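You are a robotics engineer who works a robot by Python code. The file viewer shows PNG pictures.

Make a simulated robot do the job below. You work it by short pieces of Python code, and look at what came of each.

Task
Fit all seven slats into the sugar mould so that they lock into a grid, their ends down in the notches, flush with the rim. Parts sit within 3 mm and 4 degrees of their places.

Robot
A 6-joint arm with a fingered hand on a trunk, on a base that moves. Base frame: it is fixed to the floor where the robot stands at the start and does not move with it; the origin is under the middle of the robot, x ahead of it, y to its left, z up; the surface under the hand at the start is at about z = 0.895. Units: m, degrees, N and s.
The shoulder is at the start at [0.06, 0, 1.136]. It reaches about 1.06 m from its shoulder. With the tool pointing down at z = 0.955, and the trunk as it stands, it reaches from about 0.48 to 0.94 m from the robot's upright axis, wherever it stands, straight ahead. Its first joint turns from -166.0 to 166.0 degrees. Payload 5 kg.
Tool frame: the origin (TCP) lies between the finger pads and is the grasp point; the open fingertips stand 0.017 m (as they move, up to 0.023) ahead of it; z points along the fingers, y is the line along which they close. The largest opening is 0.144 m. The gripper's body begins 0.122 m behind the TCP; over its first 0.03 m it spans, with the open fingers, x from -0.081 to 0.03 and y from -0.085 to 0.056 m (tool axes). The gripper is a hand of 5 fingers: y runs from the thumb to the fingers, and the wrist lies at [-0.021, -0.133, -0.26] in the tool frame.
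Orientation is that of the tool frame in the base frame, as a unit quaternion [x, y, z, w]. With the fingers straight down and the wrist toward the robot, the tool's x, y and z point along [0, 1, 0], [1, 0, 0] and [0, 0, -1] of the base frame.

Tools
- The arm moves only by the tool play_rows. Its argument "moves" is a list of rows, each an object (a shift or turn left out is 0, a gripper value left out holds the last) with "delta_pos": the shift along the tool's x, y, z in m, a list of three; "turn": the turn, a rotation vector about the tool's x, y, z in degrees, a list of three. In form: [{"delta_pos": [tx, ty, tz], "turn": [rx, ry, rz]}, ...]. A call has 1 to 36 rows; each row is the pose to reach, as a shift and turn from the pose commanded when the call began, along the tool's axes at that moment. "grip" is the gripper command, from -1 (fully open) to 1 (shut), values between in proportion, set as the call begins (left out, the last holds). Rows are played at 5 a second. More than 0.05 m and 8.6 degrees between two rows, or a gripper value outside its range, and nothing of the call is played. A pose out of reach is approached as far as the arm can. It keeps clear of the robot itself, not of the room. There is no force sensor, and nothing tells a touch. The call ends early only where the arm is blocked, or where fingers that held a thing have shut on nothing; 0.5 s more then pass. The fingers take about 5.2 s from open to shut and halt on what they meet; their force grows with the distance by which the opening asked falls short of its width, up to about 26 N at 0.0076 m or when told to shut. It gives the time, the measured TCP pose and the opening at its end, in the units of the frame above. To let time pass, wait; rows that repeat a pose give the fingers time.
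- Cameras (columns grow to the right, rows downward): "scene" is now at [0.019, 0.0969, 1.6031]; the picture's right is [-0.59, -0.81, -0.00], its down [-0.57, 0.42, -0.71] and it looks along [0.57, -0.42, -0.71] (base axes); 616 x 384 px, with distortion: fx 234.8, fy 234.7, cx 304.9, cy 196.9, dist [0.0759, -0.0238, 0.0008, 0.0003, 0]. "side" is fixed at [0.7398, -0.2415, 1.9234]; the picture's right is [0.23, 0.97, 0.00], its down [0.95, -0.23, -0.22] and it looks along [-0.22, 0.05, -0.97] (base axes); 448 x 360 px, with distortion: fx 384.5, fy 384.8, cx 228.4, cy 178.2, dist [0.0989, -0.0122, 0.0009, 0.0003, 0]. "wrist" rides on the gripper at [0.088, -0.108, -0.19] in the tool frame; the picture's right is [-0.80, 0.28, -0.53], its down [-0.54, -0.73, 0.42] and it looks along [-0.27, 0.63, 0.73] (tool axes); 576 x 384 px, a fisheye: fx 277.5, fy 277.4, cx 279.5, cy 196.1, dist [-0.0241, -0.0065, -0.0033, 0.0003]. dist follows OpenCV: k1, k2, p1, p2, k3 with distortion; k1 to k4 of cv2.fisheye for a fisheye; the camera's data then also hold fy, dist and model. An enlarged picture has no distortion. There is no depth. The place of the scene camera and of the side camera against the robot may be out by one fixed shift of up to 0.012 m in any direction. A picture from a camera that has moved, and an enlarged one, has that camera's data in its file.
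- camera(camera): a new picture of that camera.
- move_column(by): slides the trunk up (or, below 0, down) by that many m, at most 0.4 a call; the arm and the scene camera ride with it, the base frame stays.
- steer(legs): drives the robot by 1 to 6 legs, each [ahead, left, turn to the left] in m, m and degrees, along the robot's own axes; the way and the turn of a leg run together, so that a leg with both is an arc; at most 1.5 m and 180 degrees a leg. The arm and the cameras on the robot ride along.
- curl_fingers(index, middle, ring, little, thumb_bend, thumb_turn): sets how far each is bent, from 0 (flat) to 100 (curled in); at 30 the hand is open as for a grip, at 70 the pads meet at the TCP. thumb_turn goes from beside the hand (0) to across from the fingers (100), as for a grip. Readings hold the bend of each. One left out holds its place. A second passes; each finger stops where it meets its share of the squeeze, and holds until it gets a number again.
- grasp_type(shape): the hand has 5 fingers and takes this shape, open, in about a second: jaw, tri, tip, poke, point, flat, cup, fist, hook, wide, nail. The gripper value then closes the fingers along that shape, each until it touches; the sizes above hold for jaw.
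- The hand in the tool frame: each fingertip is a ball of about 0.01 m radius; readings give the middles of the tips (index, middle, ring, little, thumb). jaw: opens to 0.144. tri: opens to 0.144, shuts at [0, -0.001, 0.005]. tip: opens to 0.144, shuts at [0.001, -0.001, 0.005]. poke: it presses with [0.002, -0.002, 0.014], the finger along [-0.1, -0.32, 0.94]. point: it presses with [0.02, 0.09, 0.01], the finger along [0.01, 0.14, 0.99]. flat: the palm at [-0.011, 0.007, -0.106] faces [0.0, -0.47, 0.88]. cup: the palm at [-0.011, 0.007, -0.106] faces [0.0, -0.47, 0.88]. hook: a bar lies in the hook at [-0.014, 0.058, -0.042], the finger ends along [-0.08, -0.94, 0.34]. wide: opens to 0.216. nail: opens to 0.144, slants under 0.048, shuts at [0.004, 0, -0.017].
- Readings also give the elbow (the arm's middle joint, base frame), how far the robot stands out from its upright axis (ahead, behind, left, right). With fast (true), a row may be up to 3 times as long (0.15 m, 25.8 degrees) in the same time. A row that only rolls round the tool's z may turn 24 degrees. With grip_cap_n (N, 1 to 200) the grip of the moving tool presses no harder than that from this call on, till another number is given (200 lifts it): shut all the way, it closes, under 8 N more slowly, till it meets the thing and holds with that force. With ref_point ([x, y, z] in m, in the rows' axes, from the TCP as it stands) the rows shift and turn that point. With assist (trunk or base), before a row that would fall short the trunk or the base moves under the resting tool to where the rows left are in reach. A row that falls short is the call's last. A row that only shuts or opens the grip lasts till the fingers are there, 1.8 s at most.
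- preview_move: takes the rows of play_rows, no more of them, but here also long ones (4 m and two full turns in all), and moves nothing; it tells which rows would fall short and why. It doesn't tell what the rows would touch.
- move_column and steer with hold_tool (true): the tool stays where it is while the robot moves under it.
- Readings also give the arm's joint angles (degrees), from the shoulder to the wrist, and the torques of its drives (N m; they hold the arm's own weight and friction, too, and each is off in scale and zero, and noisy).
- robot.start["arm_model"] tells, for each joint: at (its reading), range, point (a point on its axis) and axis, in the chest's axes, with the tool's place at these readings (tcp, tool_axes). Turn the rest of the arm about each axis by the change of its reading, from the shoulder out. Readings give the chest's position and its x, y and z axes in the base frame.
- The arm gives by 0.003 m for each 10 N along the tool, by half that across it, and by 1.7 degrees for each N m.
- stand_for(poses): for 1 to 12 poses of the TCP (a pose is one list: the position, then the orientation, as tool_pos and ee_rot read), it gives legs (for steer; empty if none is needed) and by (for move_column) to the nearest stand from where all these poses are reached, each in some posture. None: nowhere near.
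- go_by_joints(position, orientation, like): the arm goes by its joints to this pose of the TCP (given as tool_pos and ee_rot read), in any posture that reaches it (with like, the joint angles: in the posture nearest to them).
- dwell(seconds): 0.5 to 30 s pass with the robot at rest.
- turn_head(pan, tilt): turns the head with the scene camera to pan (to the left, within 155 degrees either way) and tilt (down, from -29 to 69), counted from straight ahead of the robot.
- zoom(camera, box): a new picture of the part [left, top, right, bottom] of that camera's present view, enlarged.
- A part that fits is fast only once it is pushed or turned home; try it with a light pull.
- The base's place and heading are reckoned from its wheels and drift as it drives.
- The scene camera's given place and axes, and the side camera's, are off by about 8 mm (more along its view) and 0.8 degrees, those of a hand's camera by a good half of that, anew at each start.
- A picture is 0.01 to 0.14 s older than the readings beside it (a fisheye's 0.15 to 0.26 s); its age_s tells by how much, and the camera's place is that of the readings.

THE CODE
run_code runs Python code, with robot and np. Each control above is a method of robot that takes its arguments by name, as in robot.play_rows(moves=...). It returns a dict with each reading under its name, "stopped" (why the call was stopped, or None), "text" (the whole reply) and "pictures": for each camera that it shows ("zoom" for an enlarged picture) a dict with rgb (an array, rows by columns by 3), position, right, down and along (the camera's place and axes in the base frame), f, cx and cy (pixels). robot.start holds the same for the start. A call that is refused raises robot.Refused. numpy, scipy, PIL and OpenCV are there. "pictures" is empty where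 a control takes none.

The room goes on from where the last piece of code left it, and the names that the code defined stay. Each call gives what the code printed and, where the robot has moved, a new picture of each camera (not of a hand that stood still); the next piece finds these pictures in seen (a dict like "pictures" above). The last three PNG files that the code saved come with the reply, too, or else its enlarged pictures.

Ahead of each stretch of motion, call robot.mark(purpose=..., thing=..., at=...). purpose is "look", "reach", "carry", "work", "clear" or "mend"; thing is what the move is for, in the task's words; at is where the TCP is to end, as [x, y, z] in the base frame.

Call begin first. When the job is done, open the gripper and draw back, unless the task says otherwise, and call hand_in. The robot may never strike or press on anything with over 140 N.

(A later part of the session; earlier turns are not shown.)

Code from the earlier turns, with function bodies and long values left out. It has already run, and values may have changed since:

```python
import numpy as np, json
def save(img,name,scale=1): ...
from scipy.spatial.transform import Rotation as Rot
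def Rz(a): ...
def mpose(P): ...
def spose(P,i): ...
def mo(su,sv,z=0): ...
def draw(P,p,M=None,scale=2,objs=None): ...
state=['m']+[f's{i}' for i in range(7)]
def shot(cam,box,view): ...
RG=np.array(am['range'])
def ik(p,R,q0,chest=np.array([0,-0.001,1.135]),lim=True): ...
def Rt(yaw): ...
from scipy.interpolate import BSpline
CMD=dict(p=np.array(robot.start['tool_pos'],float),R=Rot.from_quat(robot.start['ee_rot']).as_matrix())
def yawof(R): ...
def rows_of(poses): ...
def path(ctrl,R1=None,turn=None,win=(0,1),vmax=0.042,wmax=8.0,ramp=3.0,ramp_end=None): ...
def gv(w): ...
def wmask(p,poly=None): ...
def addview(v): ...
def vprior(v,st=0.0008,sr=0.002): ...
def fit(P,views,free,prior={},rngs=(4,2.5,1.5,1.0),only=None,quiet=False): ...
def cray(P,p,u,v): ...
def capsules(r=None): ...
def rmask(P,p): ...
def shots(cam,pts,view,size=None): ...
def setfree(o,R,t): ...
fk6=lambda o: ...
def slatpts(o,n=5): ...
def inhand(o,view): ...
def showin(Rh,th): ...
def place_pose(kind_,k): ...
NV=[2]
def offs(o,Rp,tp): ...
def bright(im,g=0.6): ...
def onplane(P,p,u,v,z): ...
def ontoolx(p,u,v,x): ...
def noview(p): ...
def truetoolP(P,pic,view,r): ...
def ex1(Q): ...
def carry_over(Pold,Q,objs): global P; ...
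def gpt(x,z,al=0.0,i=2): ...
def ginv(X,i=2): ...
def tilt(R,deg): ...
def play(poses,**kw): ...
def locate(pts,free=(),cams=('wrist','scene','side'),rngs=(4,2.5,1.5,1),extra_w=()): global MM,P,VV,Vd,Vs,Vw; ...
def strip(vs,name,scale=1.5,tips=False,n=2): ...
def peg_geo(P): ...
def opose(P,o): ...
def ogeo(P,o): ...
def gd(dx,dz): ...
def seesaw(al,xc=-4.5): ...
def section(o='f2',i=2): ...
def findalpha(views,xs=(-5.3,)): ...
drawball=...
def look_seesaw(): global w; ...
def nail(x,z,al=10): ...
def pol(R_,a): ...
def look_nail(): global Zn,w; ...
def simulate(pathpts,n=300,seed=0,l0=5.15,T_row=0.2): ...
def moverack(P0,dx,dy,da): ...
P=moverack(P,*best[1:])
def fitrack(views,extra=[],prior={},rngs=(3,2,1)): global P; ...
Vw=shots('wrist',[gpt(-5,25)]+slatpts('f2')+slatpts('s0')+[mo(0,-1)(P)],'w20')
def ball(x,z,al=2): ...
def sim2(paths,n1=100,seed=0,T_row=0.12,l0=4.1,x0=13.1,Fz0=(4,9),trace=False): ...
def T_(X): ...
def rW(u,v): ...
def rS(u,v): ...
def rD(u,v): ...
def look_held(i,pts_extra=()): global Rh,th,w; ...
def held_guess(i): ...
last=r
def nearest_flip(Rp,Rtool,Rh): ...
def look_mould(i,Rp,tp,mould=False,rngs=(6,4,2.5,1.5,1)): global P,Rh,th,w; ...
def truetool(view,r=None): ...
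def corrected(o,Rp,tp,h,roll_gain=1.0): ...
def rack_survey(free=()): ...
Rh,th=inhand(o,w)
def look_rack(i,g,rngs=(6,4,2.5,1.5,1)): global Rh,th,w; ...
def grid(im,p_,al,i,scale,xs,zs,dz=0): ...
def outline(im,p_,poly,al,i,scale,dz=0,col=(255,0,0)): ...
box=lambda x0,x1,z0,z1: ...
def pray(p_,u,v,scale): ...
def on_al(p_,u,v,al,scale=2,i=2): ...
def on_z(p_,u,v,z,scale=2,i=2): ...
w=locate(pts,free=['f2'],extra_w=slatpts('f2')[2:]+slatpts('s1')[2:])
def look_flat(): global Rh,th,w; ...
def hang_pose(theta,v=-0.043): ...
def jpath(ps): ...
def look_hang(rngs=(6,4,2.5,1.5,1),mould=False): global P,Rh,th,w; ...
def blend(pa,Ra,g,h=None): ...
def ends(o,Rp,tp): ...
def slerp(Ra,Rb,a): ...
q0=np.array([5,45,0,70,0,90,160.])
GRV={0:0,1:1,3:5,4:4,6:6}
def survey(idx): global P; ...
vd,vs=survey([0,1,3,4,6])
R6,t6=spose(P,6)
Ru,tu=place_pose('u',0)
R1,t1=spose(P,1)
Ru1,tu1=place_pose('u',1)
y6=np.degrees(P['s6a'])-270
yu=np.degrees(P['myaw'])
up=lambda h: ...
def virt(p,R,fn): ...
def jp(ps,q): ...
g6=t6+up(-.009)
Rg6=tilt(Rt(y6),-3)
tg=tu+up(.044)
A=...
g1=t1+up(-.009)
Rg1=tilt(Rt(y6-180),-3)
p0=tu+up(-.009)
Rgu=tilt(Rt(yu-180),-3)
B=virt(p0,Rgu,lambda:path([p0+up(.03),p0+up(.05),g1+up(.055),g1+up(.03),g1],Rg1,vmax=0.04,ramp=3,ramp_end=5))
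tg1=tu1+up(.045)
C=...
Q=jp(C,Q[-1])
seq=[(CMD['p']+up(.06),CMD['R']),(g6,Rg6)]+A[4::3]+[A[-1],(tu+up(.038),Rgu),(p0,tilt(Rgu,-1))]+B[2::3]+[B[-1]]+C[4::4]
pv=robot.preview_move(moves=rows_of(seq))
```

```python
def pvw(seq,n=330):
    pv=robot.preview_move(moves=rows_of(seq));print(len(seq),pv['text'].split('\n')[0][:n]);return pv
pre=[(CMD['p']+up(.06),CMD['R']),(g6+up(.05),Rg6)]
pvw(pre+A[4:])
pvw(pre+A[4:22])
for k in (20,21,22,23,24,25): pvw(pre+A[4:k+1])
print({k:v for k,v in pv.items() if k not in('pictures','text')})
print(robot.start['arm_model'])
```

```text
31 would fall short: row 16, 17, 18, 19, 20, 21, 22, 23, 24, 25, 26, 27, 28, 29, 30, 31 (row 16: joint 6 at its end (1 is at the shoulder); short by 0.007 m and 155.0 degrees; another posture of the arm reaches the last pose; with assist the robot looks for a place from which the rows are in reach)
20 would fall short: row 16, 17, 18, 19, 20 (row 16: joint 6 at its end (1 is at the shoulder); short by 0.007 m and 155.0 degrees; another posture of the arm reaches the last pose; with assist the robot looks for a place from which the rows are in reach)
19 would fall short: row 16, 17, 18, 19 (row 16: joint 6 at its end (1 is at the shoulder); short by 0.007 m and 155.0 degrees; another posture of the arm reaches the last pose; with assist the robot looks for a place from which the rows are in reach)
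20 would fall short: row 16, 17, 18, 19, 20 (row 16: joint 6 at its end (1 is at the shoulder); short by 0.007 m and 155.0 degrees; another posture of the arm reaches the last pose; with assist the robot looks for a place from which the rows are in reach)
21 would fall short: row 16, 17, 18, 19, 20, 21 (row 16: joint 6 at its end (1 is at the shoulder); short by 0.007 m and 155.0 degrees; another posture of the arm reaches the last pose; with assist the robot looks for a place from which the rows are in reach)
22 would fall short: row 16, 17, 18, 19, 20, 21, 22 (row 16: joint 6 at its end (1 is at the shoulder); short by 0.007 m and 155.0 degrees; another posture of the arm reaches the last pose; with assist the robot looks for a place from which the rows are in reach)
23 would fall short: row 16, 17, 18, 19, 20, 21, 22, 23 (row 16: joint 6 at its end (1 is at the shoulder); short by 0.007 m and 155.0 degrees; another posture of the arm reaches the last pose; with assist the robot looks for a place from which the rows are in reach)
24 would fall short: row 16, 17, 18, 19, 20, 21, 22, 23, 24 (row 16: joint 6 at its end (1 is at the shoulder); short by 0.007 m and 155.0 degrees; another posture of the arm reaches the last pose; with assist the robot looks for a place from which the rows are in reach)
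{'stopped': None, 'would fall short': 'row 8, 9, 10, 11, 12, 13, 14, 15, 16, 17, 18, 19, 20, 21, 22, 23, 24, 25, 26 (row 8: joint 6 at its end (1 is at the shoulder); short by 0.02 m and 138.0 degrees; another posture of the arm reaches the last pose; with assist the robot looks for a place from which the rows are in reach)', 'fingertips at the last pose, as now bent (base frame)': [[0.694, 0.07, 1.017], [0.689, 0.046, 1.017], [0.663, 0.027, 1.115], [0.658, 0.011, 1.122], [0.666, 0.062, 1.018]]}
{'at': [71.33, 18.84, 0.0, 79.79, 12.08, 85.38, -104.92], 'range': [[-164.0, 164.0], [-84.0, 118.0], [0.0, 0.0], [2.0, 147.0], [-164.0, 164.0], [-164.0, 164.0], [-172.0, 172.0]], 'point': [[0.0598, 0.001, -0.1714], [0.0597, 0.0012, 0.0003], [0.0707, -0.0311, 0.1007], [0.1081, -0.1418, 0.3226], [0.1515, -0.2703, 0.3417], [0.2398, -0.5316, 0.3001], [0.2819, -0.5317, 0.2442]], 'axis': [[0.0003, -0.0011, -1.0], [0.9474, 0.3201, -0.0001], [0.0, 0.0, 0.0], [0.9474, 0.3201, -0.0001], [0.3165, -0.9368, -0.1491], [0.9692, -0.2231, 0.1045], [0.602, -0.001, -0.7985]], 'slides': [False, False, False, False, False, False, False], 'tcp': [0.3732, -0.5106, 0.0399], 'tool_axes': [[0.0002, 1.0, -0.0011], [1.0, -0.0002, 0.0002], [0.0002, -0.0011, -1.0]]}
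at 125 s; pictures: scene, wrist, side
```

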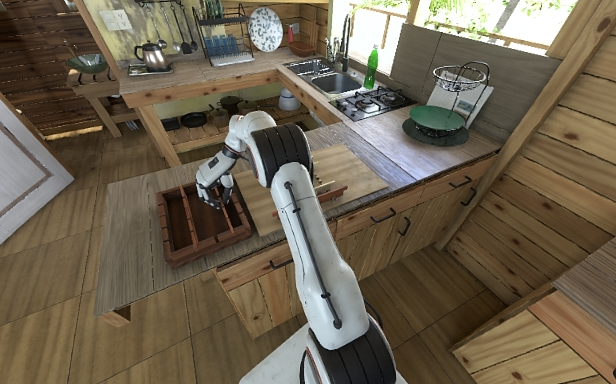

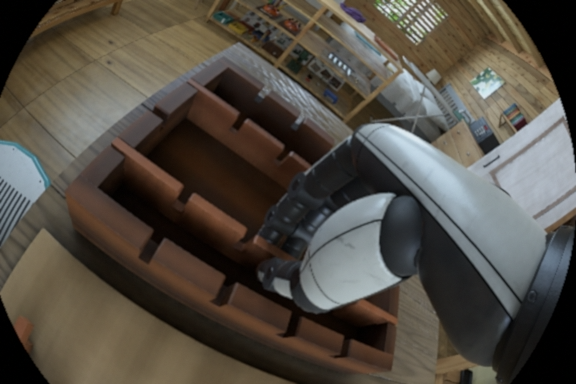

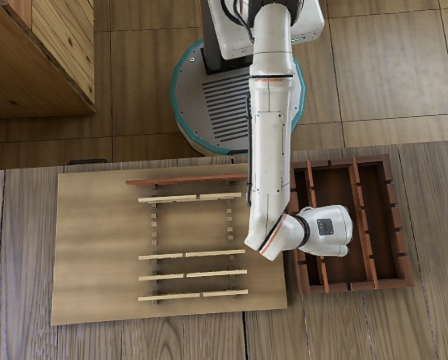

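```python
def rows_of(poses):
    out=[];prev=np.zeros(3)
    for p,R in poses:
        rv=np.degrees(Rot.from_matrix(CMD['R'].T@R).as_rotvec());n=np.linalg.norm(rv)
        if n>90:
            alt=rv*(n-360)/n
            if np.linalg.norm(alt-prev)<np.linalg.norm(rv-prev): rv=alt
        prev=rv;out.append(dict(delta_pos=(CMD['R'].T@(p-CMD['p'])).tolist(),turn=rv.tolist()))
    return out
pvw(pre+A[4:]);pvw(seq);
```

```text
31 would fall short: row 28, 29, 30, 31 (row 28: joint 6 at its end (1 is at the shoulder); short by 0.002 m and 46.0 degrees; another posture of the arm reaches the last pose; with assist the robot looks for a place from which the rows are in reach)
28 would fall short: row 12, 13, 14, 15, 16, 17, 18, 19, 20, 21, 22, 23, 24, 25, 26, 27 (row 12: joint 6 at its end (1 is at the shoulder); short by 0.005 m and 44.0 degrees; another posture of the arm reaches the last pose; with assist the robot looks for a place from which the rows are in reach)
at 125 s; pictures: scene, wrist, side
```

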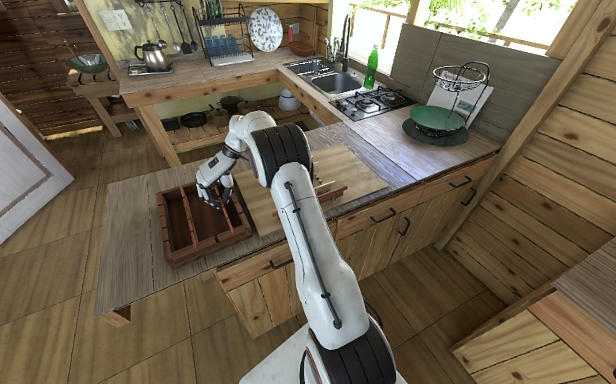

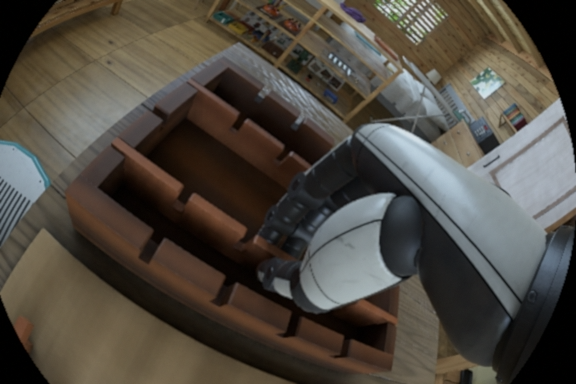

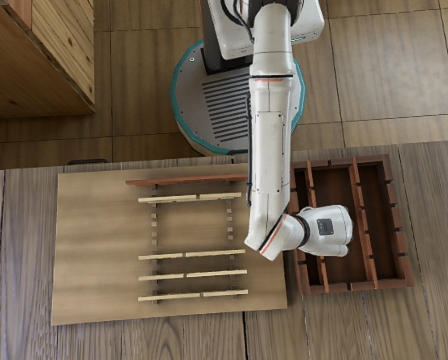

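```python
def rows_of(poses):
    out=[];prev=np.zeros(3)
    for p,R in poses:
        rv=np.degrees(Rot.from_matrix(CMD['R'].T@R).as_rotvec());n=np.linalg.norm(rv)
        if n>10:
            alt=rv*(n-360)/n
            if np.linalg.norm(alt-prev)<np.linalg.norm(rv-prev): rv=alt
        prev=rv;out.append(dict(delta_pos=(CMD['R'].T@(p-CMD['p'])).tolist(),turn=rv.tolist()))
    return out
pvw(pre+A[4:]);pvw(seq);
```

```text
31 every row is in reach
28 every row is in reach
at 125 s; pictures: scene, wrist, side
```

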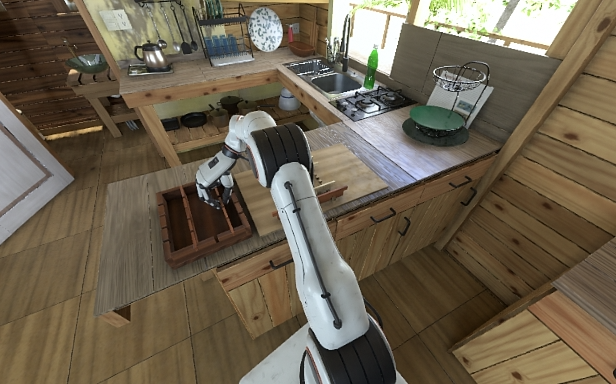

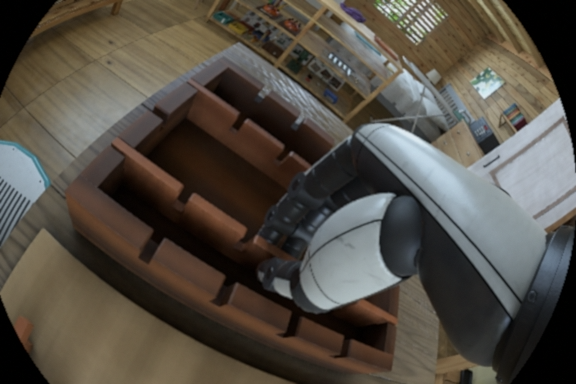

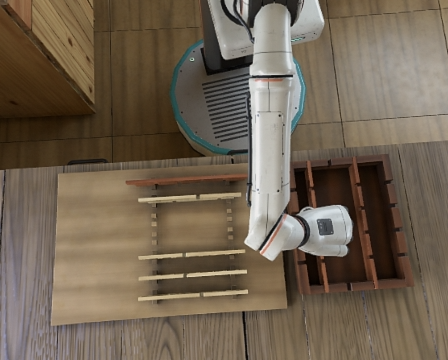

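```python
def path2(ctrl,R1=None,turn=None,win=(0,1),vmax=0.042,wmax=8.0,jmax=13,ramp=3.0,ramp_end=2.0,v0=None,v1=None,bump=0.0):
    """as path, but slower near the ends (v0,v1 = (base, gain per m)) and where a joint would race"""
    pts=np.array([CMD['p']]+[np.array(c,float) for c in ctrl]);n=len(pts);k=min(2,n-1)
    kn=np.r_[[0]*k,np.linspace(0,1,n-k+1),[1]*k];u=np.linspace(0,1,600);X=BSpline(kn,pts,k)(u)
    Ra=CMD['R'];R1=Ra if R1 is None else R1
    dy=(yawof(R1)-yawof(Ra)+180)%360-180
    if turn is not None: dy+=360*round((turn-dy)/360)
    rest=Rot.from_matrix((Rz(np.radians(dy))@Ra).T@R1).as_rotvec()
    ds=np.linalg.norm(np.diff(X,axis=0),axis=1);S_=np.r_[0,np.cumsum(ds)];L=S_[-1]
    a=np.clip((S_-win[0])/(L-win[1]-win[0]),0,1)   # win = lengths (m) at the two ends with no turning
    e=0.15;a=np.where(a<e,a*a/(2*e),np.where(a>1-e,1-e-(1-a)**2/(2*e),a-e/2))/(1-e)
    ori=lambda al:tilt(Rz(np.radians(dy*al))@Ra@Rot.from_rotvec(rest*al).as_matrix(),bump*np.sin(np.pi*al))
    q=np.array(last['joint angles'],float);Q=[];ii=np.r_[np.arange(0,600,10),599]
    for j in ii: q,er=ik(X[j],ori(a[j]),q);Q.append(q);assert er<1,('ik',j,q)
    Q=np.array(Q);dq=np.diff(np.interp(np.arange(600),ii,np.r_[0,np.cumsum(np.abs(np.diff(Q,axis=0)).max(1))]))
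    vl=np.full(599,vmax)
    if v0: vl=np.minimum(vl,v0[0]+v0[1]*S_[:-1])
    if v1: vl=np.minimum(vl,v1[0]+v1[1]*(L-S_[1:]))
    ang=np.hypot(dy,np.degrees(np.linalg.norm(rest))+np.pi*abs(bump))
    c=np.r_[0,np.cumsum(((ds/vl)**6+(np.diff(a)*ang/wmax)**6+(dq/jmax)**6)**(1/6)+1e-12)]
    for N in range(1,200):
        tt=np.linspace(0,N,N*20+1);v=np.minimum(1,np.minimum(tt/ramp,(N-tt)/ramp_end));S=np.r_[0,np.cumsum((v[1:]+v[:-1])/2/20)]
        if S[-1]>=c[-1]:break
    S=S[20::20]/S[-1]*c[-1]
    print('rows',N,'q min',np.round(Q.min(0)),'max',np.round(Q.max(0)))
    return [(np.array([np.interp(x,c,X[:,j]) for j in range(3)]),ori(np.interp(x,c,a))) for x in S]
def close_on(shift=np.zeros(3)):
    a=CMD['p'].copy();R=CMD['R'].copy()
    return play([(a+shift*min(1,(k+1)/3),R) for k in range(4)],grip=1,grip_cap_n=8)
def look_grip(i,others):
    global w,Rh,th
    o=f'f{i}';Ro,to=opose(P,o)
    w=locate(slatpts(o)+[x for k in others[:1] for x in slatpts(f'f{k}')[:2]],free=[o],extra_w=[to]+[x for k in others[1:] for x in slatpts(f'f{k}')[:2]]+[gpt(0,14,98,g) for g in(1,3,5)]+[mo(0.5,-1)(P),mo(-0.5,-1)(P)],rngs=(5,4,2.5,1.5,1))
    p,R=truetool(w);Rh,th=inhand(o,w);showin(Rh,th);offs(o,*spose(P,GRV[i]))
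    T=np.array(last['fingertips'])[[0,1,4]]@R.T+p;Ro,to=opose(P,o);print('tips in slat',np.round((T-to)@Ro*1000,1).tolist())
    FW=shot('wrist',[235,190,345,300],w);save(np.hstack([drawball(FW,T,1.5),bright(draw(P,Vw[0],scale=1.5),0.7)]),'a.png')
Rm,tm=mpose(P);p0=CMD['p'].copy()
robot.mark(purpose='clear',thing='long slat in the mould',at=(p0+up(.04)).tolist())
r=play([(p0+Rm[:,1]*0.0008,CMD['R'])],grip=gv(0.016));p0=CMD['p'].copy()
g=t6+R6[:,0]*0.003+up(-0.007)-np.array([-0.0009,-0.001,0.0017])
robot.mark(purpose='reach',thing='short slat',at=g.tolist())
ps=path2([p0+up(.03),p0+up(.062),g+up(.072),g+up(.035),g],Rg6,win=(0.04,0.045),v1=(0.005,0.22))
print(np.round([p-g for p,_ in ps[-9:]],4).tolist())
r=play(ps)
r=close_on()
look_grip(6,[3,4])
```

```text
t 126.8 stopped None pos [0.7108, 0.0064, 0.9501] err mm [-1.4  1.   0.3] rot err [-0.09  0.12  0.35] w 0.0139
 tips [[0.0118, 0.0184, 0.0063], [-0.0123, 0.0182, 0.0065], [-0.0344, -0.0099, -0.0818], [-0.0514, -0.0108, -0.0914], [0.0002, -0.0184, 0.0045]] bend [65.0, 65.0, 97.0, 98.0, 66.0, 100.0]
 q [12.5, 46.5, 0.0, 69.8, 16.9, 87.5, -137.1] tau [0.5, -34.26, -0.16, -15.77, 1.98, 1.63, -0.17]
rows 23 q min [  13.   39.    0.   64.   12.   33. -137.] max [ 29.  49.   0.  73.  27.  93. -43.]
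[[-0.0058, 0.0218, 0.0642], [-0.0009, 0.0035, 0.0584], [0.0, 0.0, 0.0439], [0.0, 0.0, 0.031], [0.0, 0.0, 0.0206], [0.0, 0.0, 0.0122], [0.0, 0.0, 0.0054], [0.0, 0.0, 0.0013], [0.0, 0.0, 0.0]]
t 131.8 stopped None pos [0.802, -0.3359, 0.9422] err mm [-1.3 -0.6  0.5] rot err [0.04 0.15 0.11] w 0.0139
 tips [[0.0118, 0.0184, 0.0063], [-0.0123, 0.0182, 0.0065], [-0.0344, -0.0099, -0.078], [-0.0503, -0.0105, -0.0874], [0.0002, -0.0184, 0.0045]] bend [65.0, 65.0, 95.0, 96.0, 66.0, 100.0]
 q [29.1, 48.8, 0.0, 66.9, 17.6, 33.0, -46.4] tau [-0.64, -37.8, -1.05, -18.52, 0.79, -1.47, -0.15]
t 133.7 stopped None pos [0.8022, -0.3359, 0.9423] err mm [-1.1 -0.6  0.6] rot err [0.03 0.15 0.28] w 0.0031
 tips [[0.0129, 0.0125, 0.0053], [-0.0129, 0.0121, 0.0057], [-0.0362, -0.008, -0.092], [-0.0516, -0.008, -0.1], [0.0007, -0.0128, 0.0041]] bend [69.0, 69.0, 100.0, 100.0, 69.0, 100.0]
 q [29.1, 48.7, 0.0, 67.0, 17.7, 32.9, -46.5] tau [0.28, -37.96, -0.47, -18.57, 0.44, -1.23, -0.07]
fit n 2139 med px 0.33
w52 view [ 2.2 -0.5 -0.1  3.6  2.5  1.1 -0.2  0.4 -0.4 -0.3 -0.3 -0.3]
true-cmd mm [-1.3 -0.7  1.8] deg [0.11 0.39 0.32]
in hand mm [ 2.6 -0.8 -7.1] deg [0.26 0.14 0.26]
f6 off mm (along, across, up) [ 0.19 -1.56  0.18] deg (roll,pitch,yaw) [2.34 0.19 0.06]
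tips in slat [[-10.3, 13.3, -12.4], [15.5, 13.0, -12.8], [2.0, -12.0, -11.3]]
at 134 s; pictures: scene, wrist, side, a.png
```

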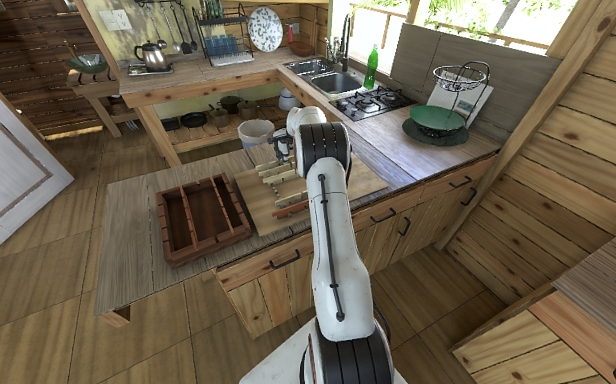

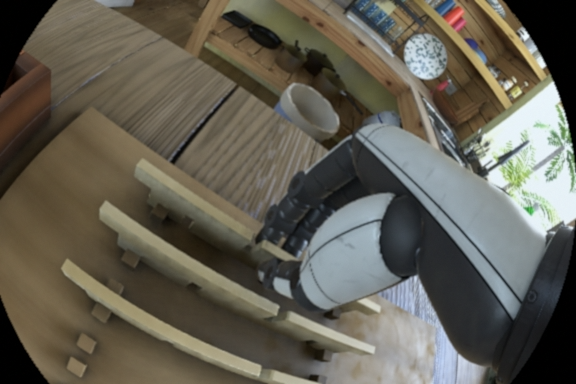

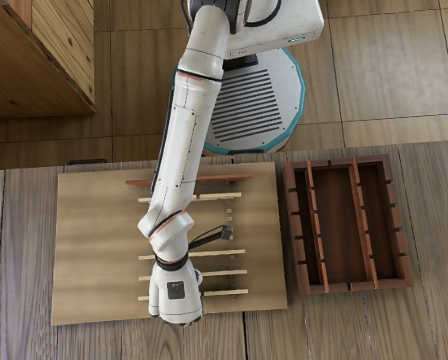

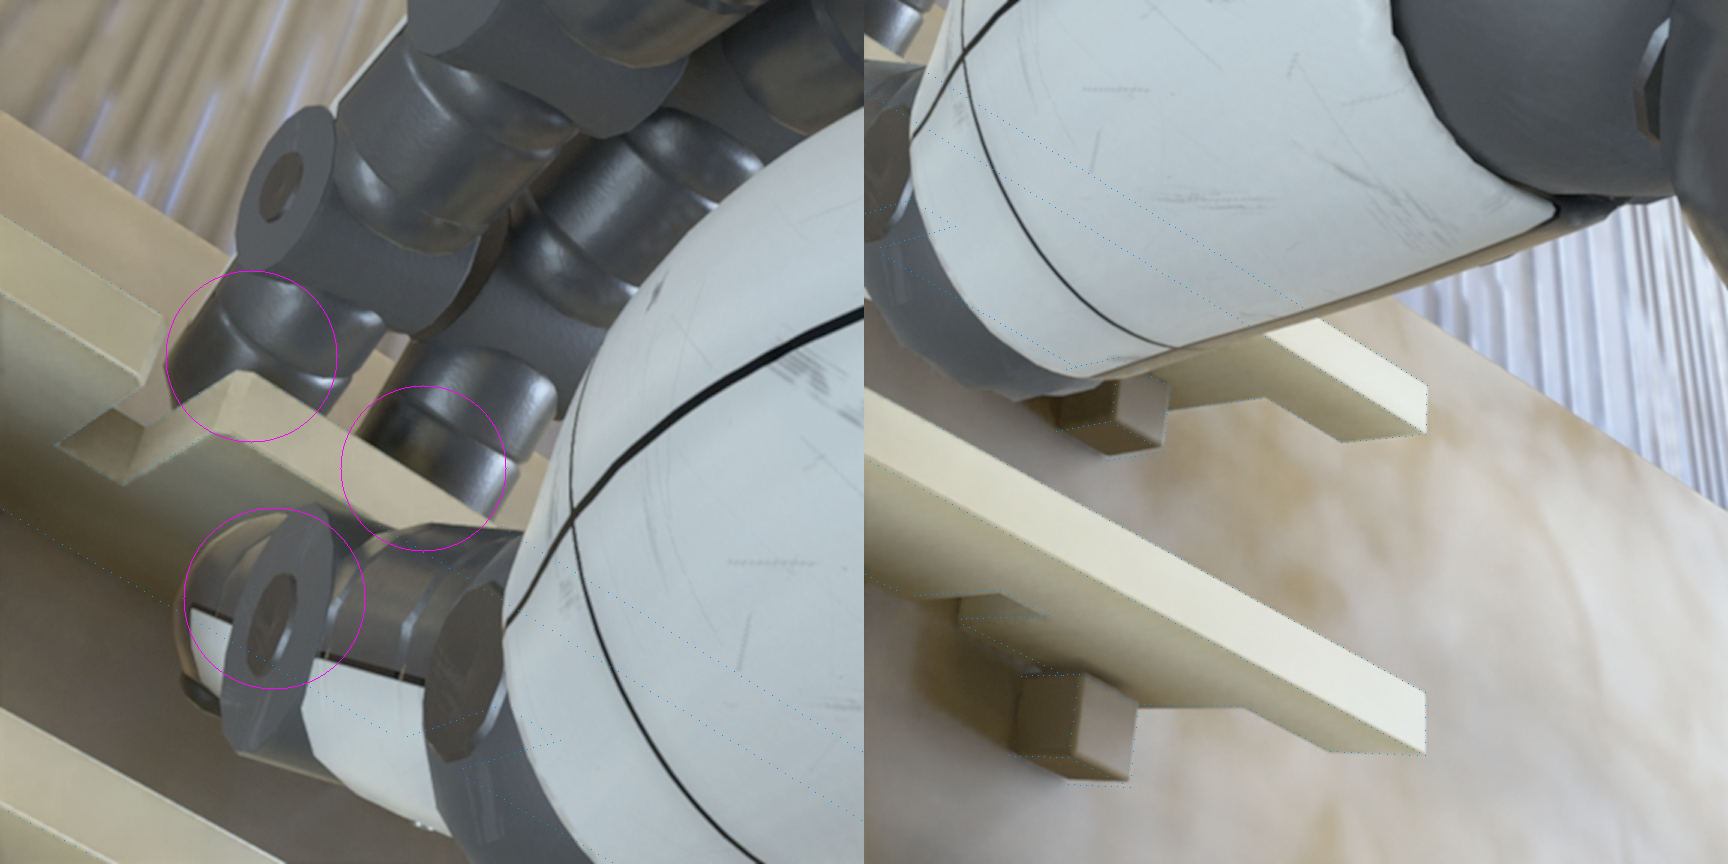

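```python
def nominal_hand(roll=2.6):
    s=np.sign(Rh[0,0]);return Rot.from_rotvec([np.radians(roll),0,0]).as_matrix()@np.diag([s,-s,-1.])
Rp,tp=place_pose('u',0);Rh=nominal_hand(2.2);showin(Rh,th)
Rg=Rp@Rh.T;tg=tp-Rg@th+up(0.052);p0=CMD['p'].copy();print(yawof(Rg),tg)
robot.mark(purpose='carry',thing='short slat',at=(tp-Rg@th).tolist())
ps=path2([p0+[0.001,0,.04],p0+[0.001,0,.082],[0.63,-0.17,1.024],[0.60,0.03,1.024],tg+up(.016),tg],Rg,turn=-180,win=(0.075,0.02),vmax=0.034,wmax=8.3,jmax=15,ramp=2,ramp_end=3,v0=(0.009,0.35),v1=(0.008,0.4),bump=6)
print(np.round([p-p0 for p,_ in ps[:8]],4).tolist())
pv=pvw(ps[-36:])
assert len(ps)<=36 and 'every row' in pv['text']
r=play(ps)
held_guess(6);look_mould(6,Rp,tp,rngs=(10,8,6,4,2.5,1.5,1));ends('f6',Rp,tp)
```

```text
in hand mm [ 2.6 -0.8 -7.1] deg [2.2 0.  0. ]
171.3334955922481 [0.6309 0.093  1.0034]
rows 34 q min [ -7.  24.   0.  47. -62.  31. -46.] max [ 29.  55.   0.  93.  17. 158. 131.]
[[0.0001, 0.0, 0.0022], [0.0002, -0.0, 0.0103], [0.0006, -0.0, 0.0247], [0.0009, -0.0, 0.0449], [-0.0043, 0.0051, 0.0701], [-0.0267, 0.0263, 0.0781], [-0.0423, 0.041, 0.0802], [-0.0531, 0.0513, 0.0812]]
34 every row is in reach
t 141.4 stopped None pos [0.6316, 0.0932, 1.0041] err mm [0.7 0.2 0.7] rot err [-0.08 -0.    0.16] w 0.0032
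 tips [[0.0129, 0.0125, 0.0053], [-0.0131, 0.0112, 0.0056], [-0.0347, -0.0068, -0.0928], [-0.0538, -0.0078, -0.0998], [0.0007, -0.0128, 0.0041]] bend [69.0, 69.0, 100.0, 100.0, 69.0, 100.0]
 q [-7.4, 54.2, 0.0, 48.1, -54.3, 154.1, 131.9] tau [-0.6, -35.55, 0.55, -14.22, 0.35, 1.43, -0.12]
fit n 1382 med px 0.33
w53 view [-0.8 -1.4  0.1  0.3 -3.   1.5 -0.3  0.3 -0.5 -0.  -0.4 -0.2]
true-cmd mm [-1.7 -1.3  1.8] deg [ 0.14 -0.09  0.06]
 wrist/f6 n=151 med=0.21 wrist/m n=116 med=0.54 scene/f6 n=131 med=0.20 scene/m n=137 med=0.21 side/f6 n=97 med=0.31 side/m n=320 med=0.31
in hand mm [ 2.3 -0.4 -7.4] deg [2.34 1.73 1.1 ]
f6 off mm (along, across, up) [-1.25  1.86 54.06] deg (roll,pitch,yaw) [-0.2   1.6  -1.01]
tab bottoms (along err, across, over rim) [[-1.7, 4.1, 40.5], [-1.8, -0.5, 33.2]] body bottoms [[-2.4, 3.7, 13.5], [-2.5, -0.3, 7.2]]
at 141 s; pictures: scene, wrist, side, a.png, b.png, c.png
```

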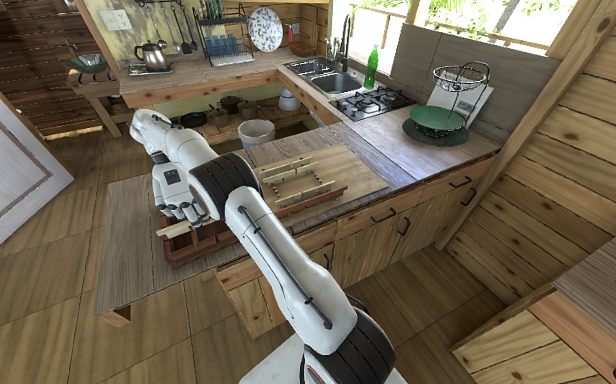

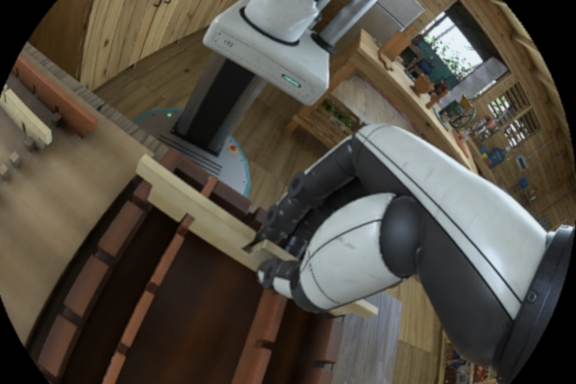

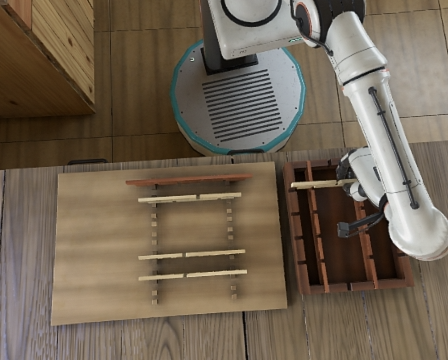

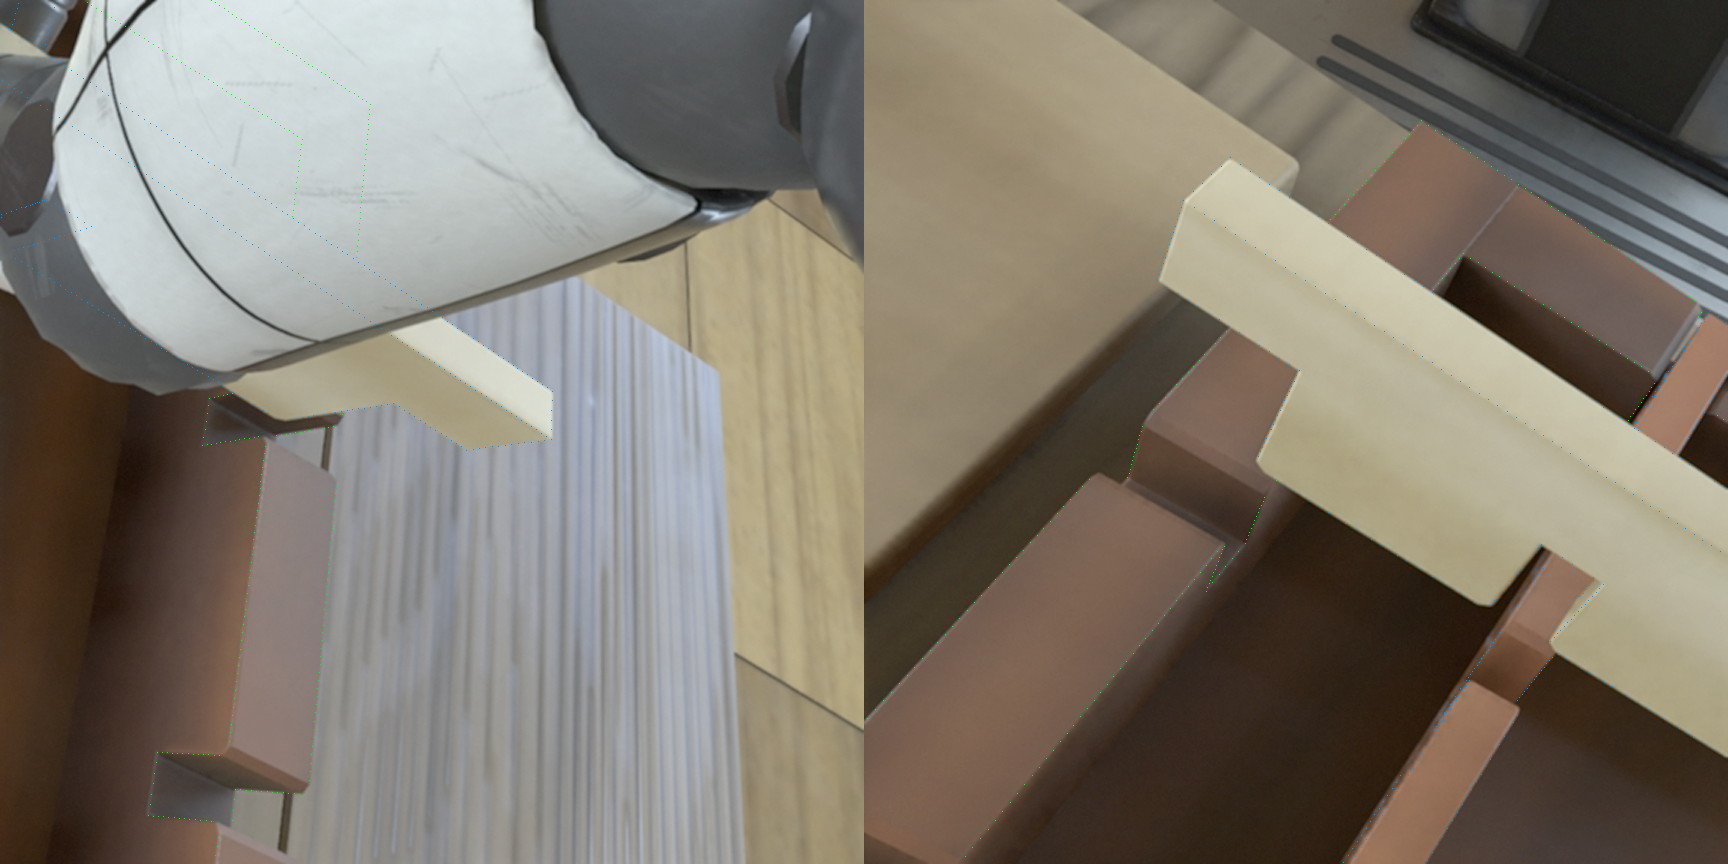

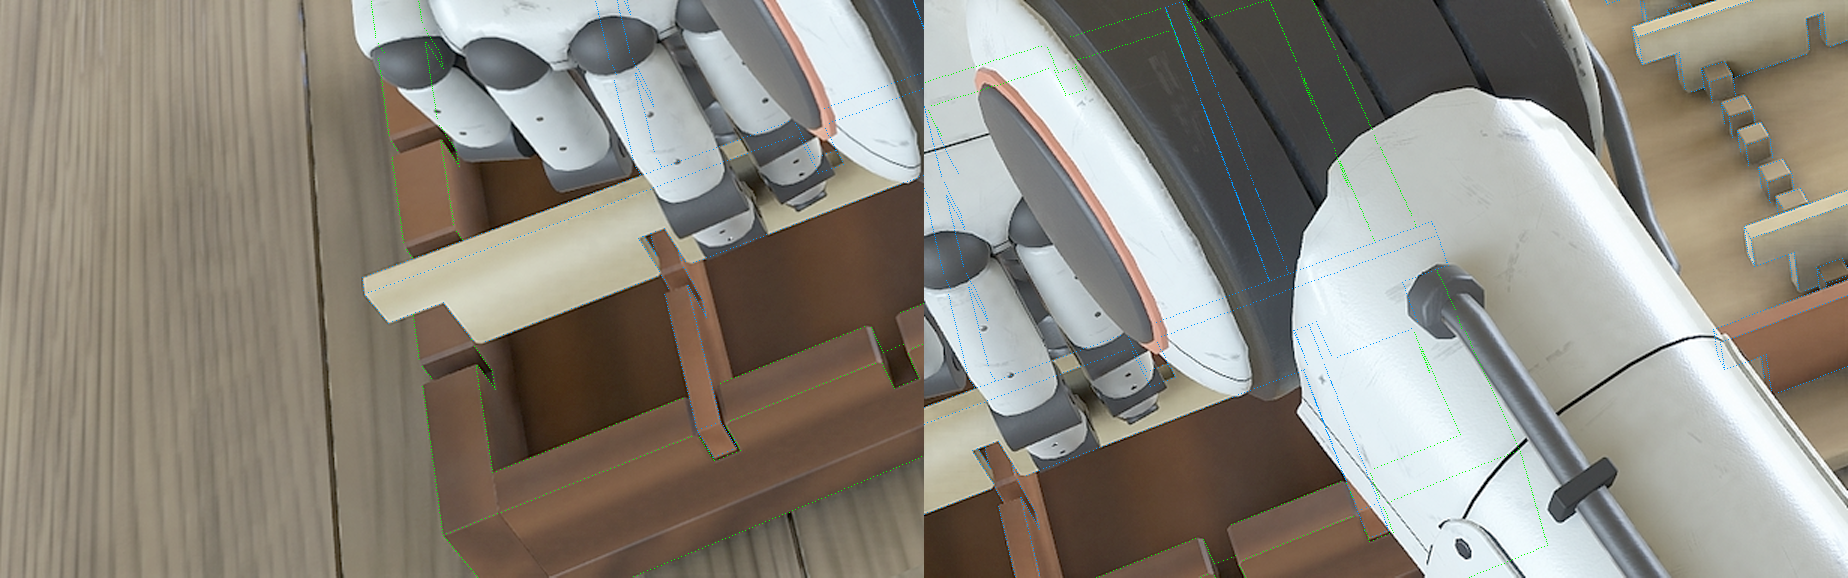

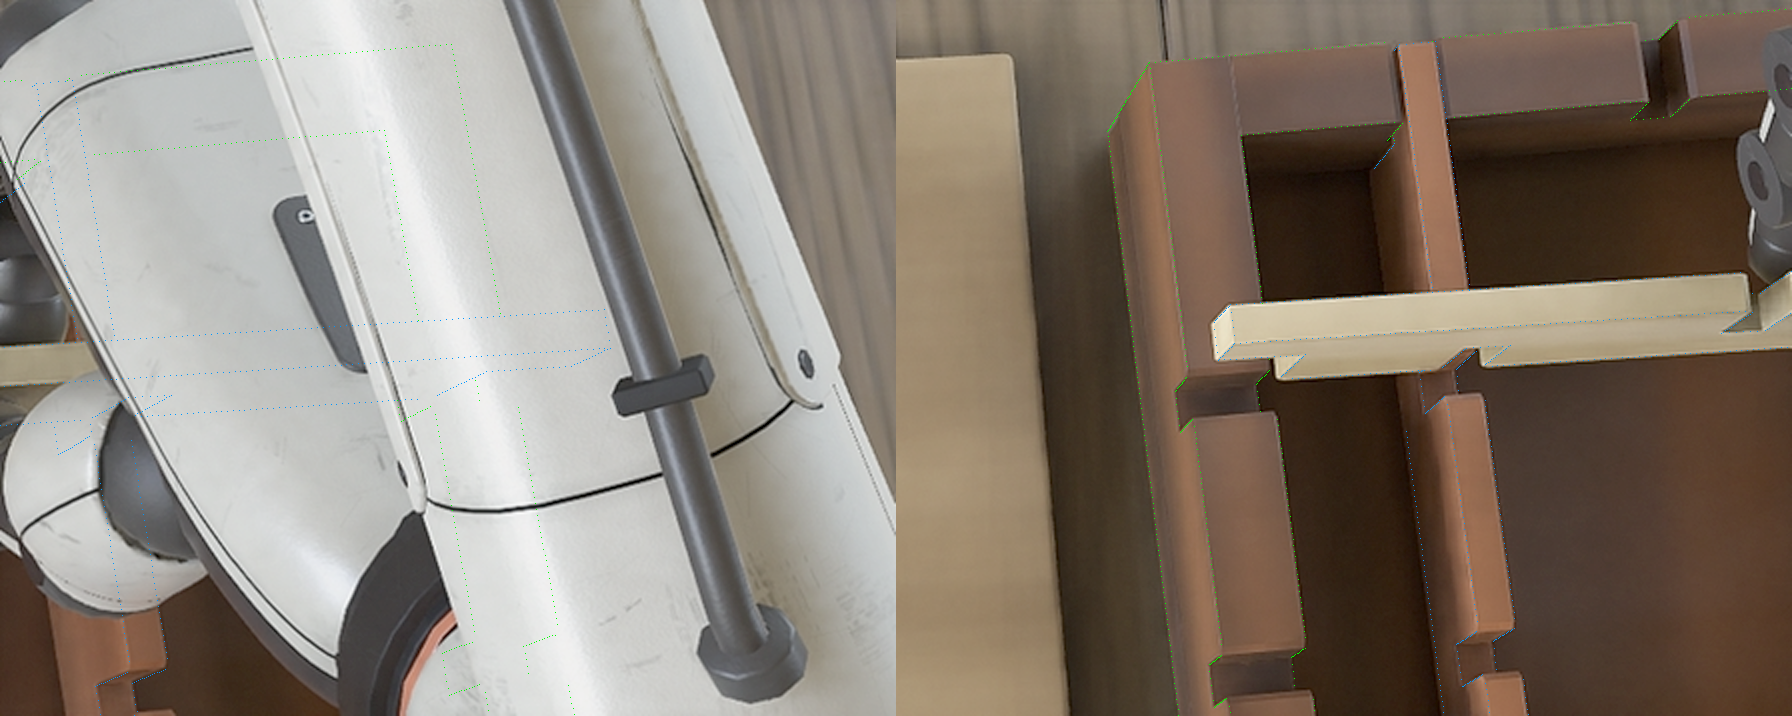

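```python
def descend(i,hs,g=1.0,first=0.6):
    pa_,Ra_=blend(*corrected(f'f{i}',Rp,tp,0),g);p0,R0_=CMD['p'].copy(),CMD['R'].copy();ps=[]
    for k,h in enumerate(hs):
        a=first if k==0 else 1
        q=p0+(pa_-p0)*a;q[2]=pa_[2]+h/1000;ps.append((q,slerp(R0_,Ra_,a)))
    return play(ps)
r=descend(6,(52.5,50,47,44,40,35,30,26.5,25,24.6))
held_guess(6);look_mould(6,Rp,tp);ends('f6',Rp,tp)
```

```text
t 143.7 stopped None pos [0.6329, 0.0936, 0.9742] err mm [ 0.  -0.6  0.1] rot err [ 0.19 -0.02 -0.01] w 0.0032
 tips [[0.0129, 0.0125, 0.0053], [-0.0131, 0.0112, 0.0056], [-0.0347, -0.0068, -0.0928], [-0.0538, -0.0078, -0.0998], [0.0007, -0.0128, 0.0041]] bend [69.0, 69.0, 100.0, 100.0, 69.0, 100.0]
 q [-7.0, 55.8, 0.0, 49.8, -47.8, 146.8, 135.6] tau [0.36, -35.57, -0.24, -14.35, 0.43, 1.55, -0.06]
fit n 1326 med px 0.3
w54 view [-1.  -2.2 -2.3  1.4 -3.3  1.4 -0.1  0.2 -0.5 -0.1 -0.2 -0.1]
true-cmd mm [-2.5 -2.1  1.6] deg [ 0.21 -0.03 -0.11]
 wrist/f6 n=145 med=0.19 wrist/m n=111 med=0.50 scene/f6 n=98 med=0.14 scene/m n=166 med=0.27 side/f6 n=92 med=0.18 side/m n=302 med=0.27
in hand mm [ 2.1 -0.3 -7.2] deg [2.45 2.01 0.81]
f6 off mm (along, across, up) [-0.61  0.8  24.27] deg (roll,pitch,yaw) [-0.06  0.21  0.13]
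tab bottoms (along err, across, over rim) [[-0.7, 0.5, 7.5], [-0.7, 1.1, 6.6]] body bottoms [[-0.8, 0.5, -19.0], [-0.8, 1.0, -19.8]]
at 144 s; pictures: scene, wrist, side, a.png, b.png, c.png
```

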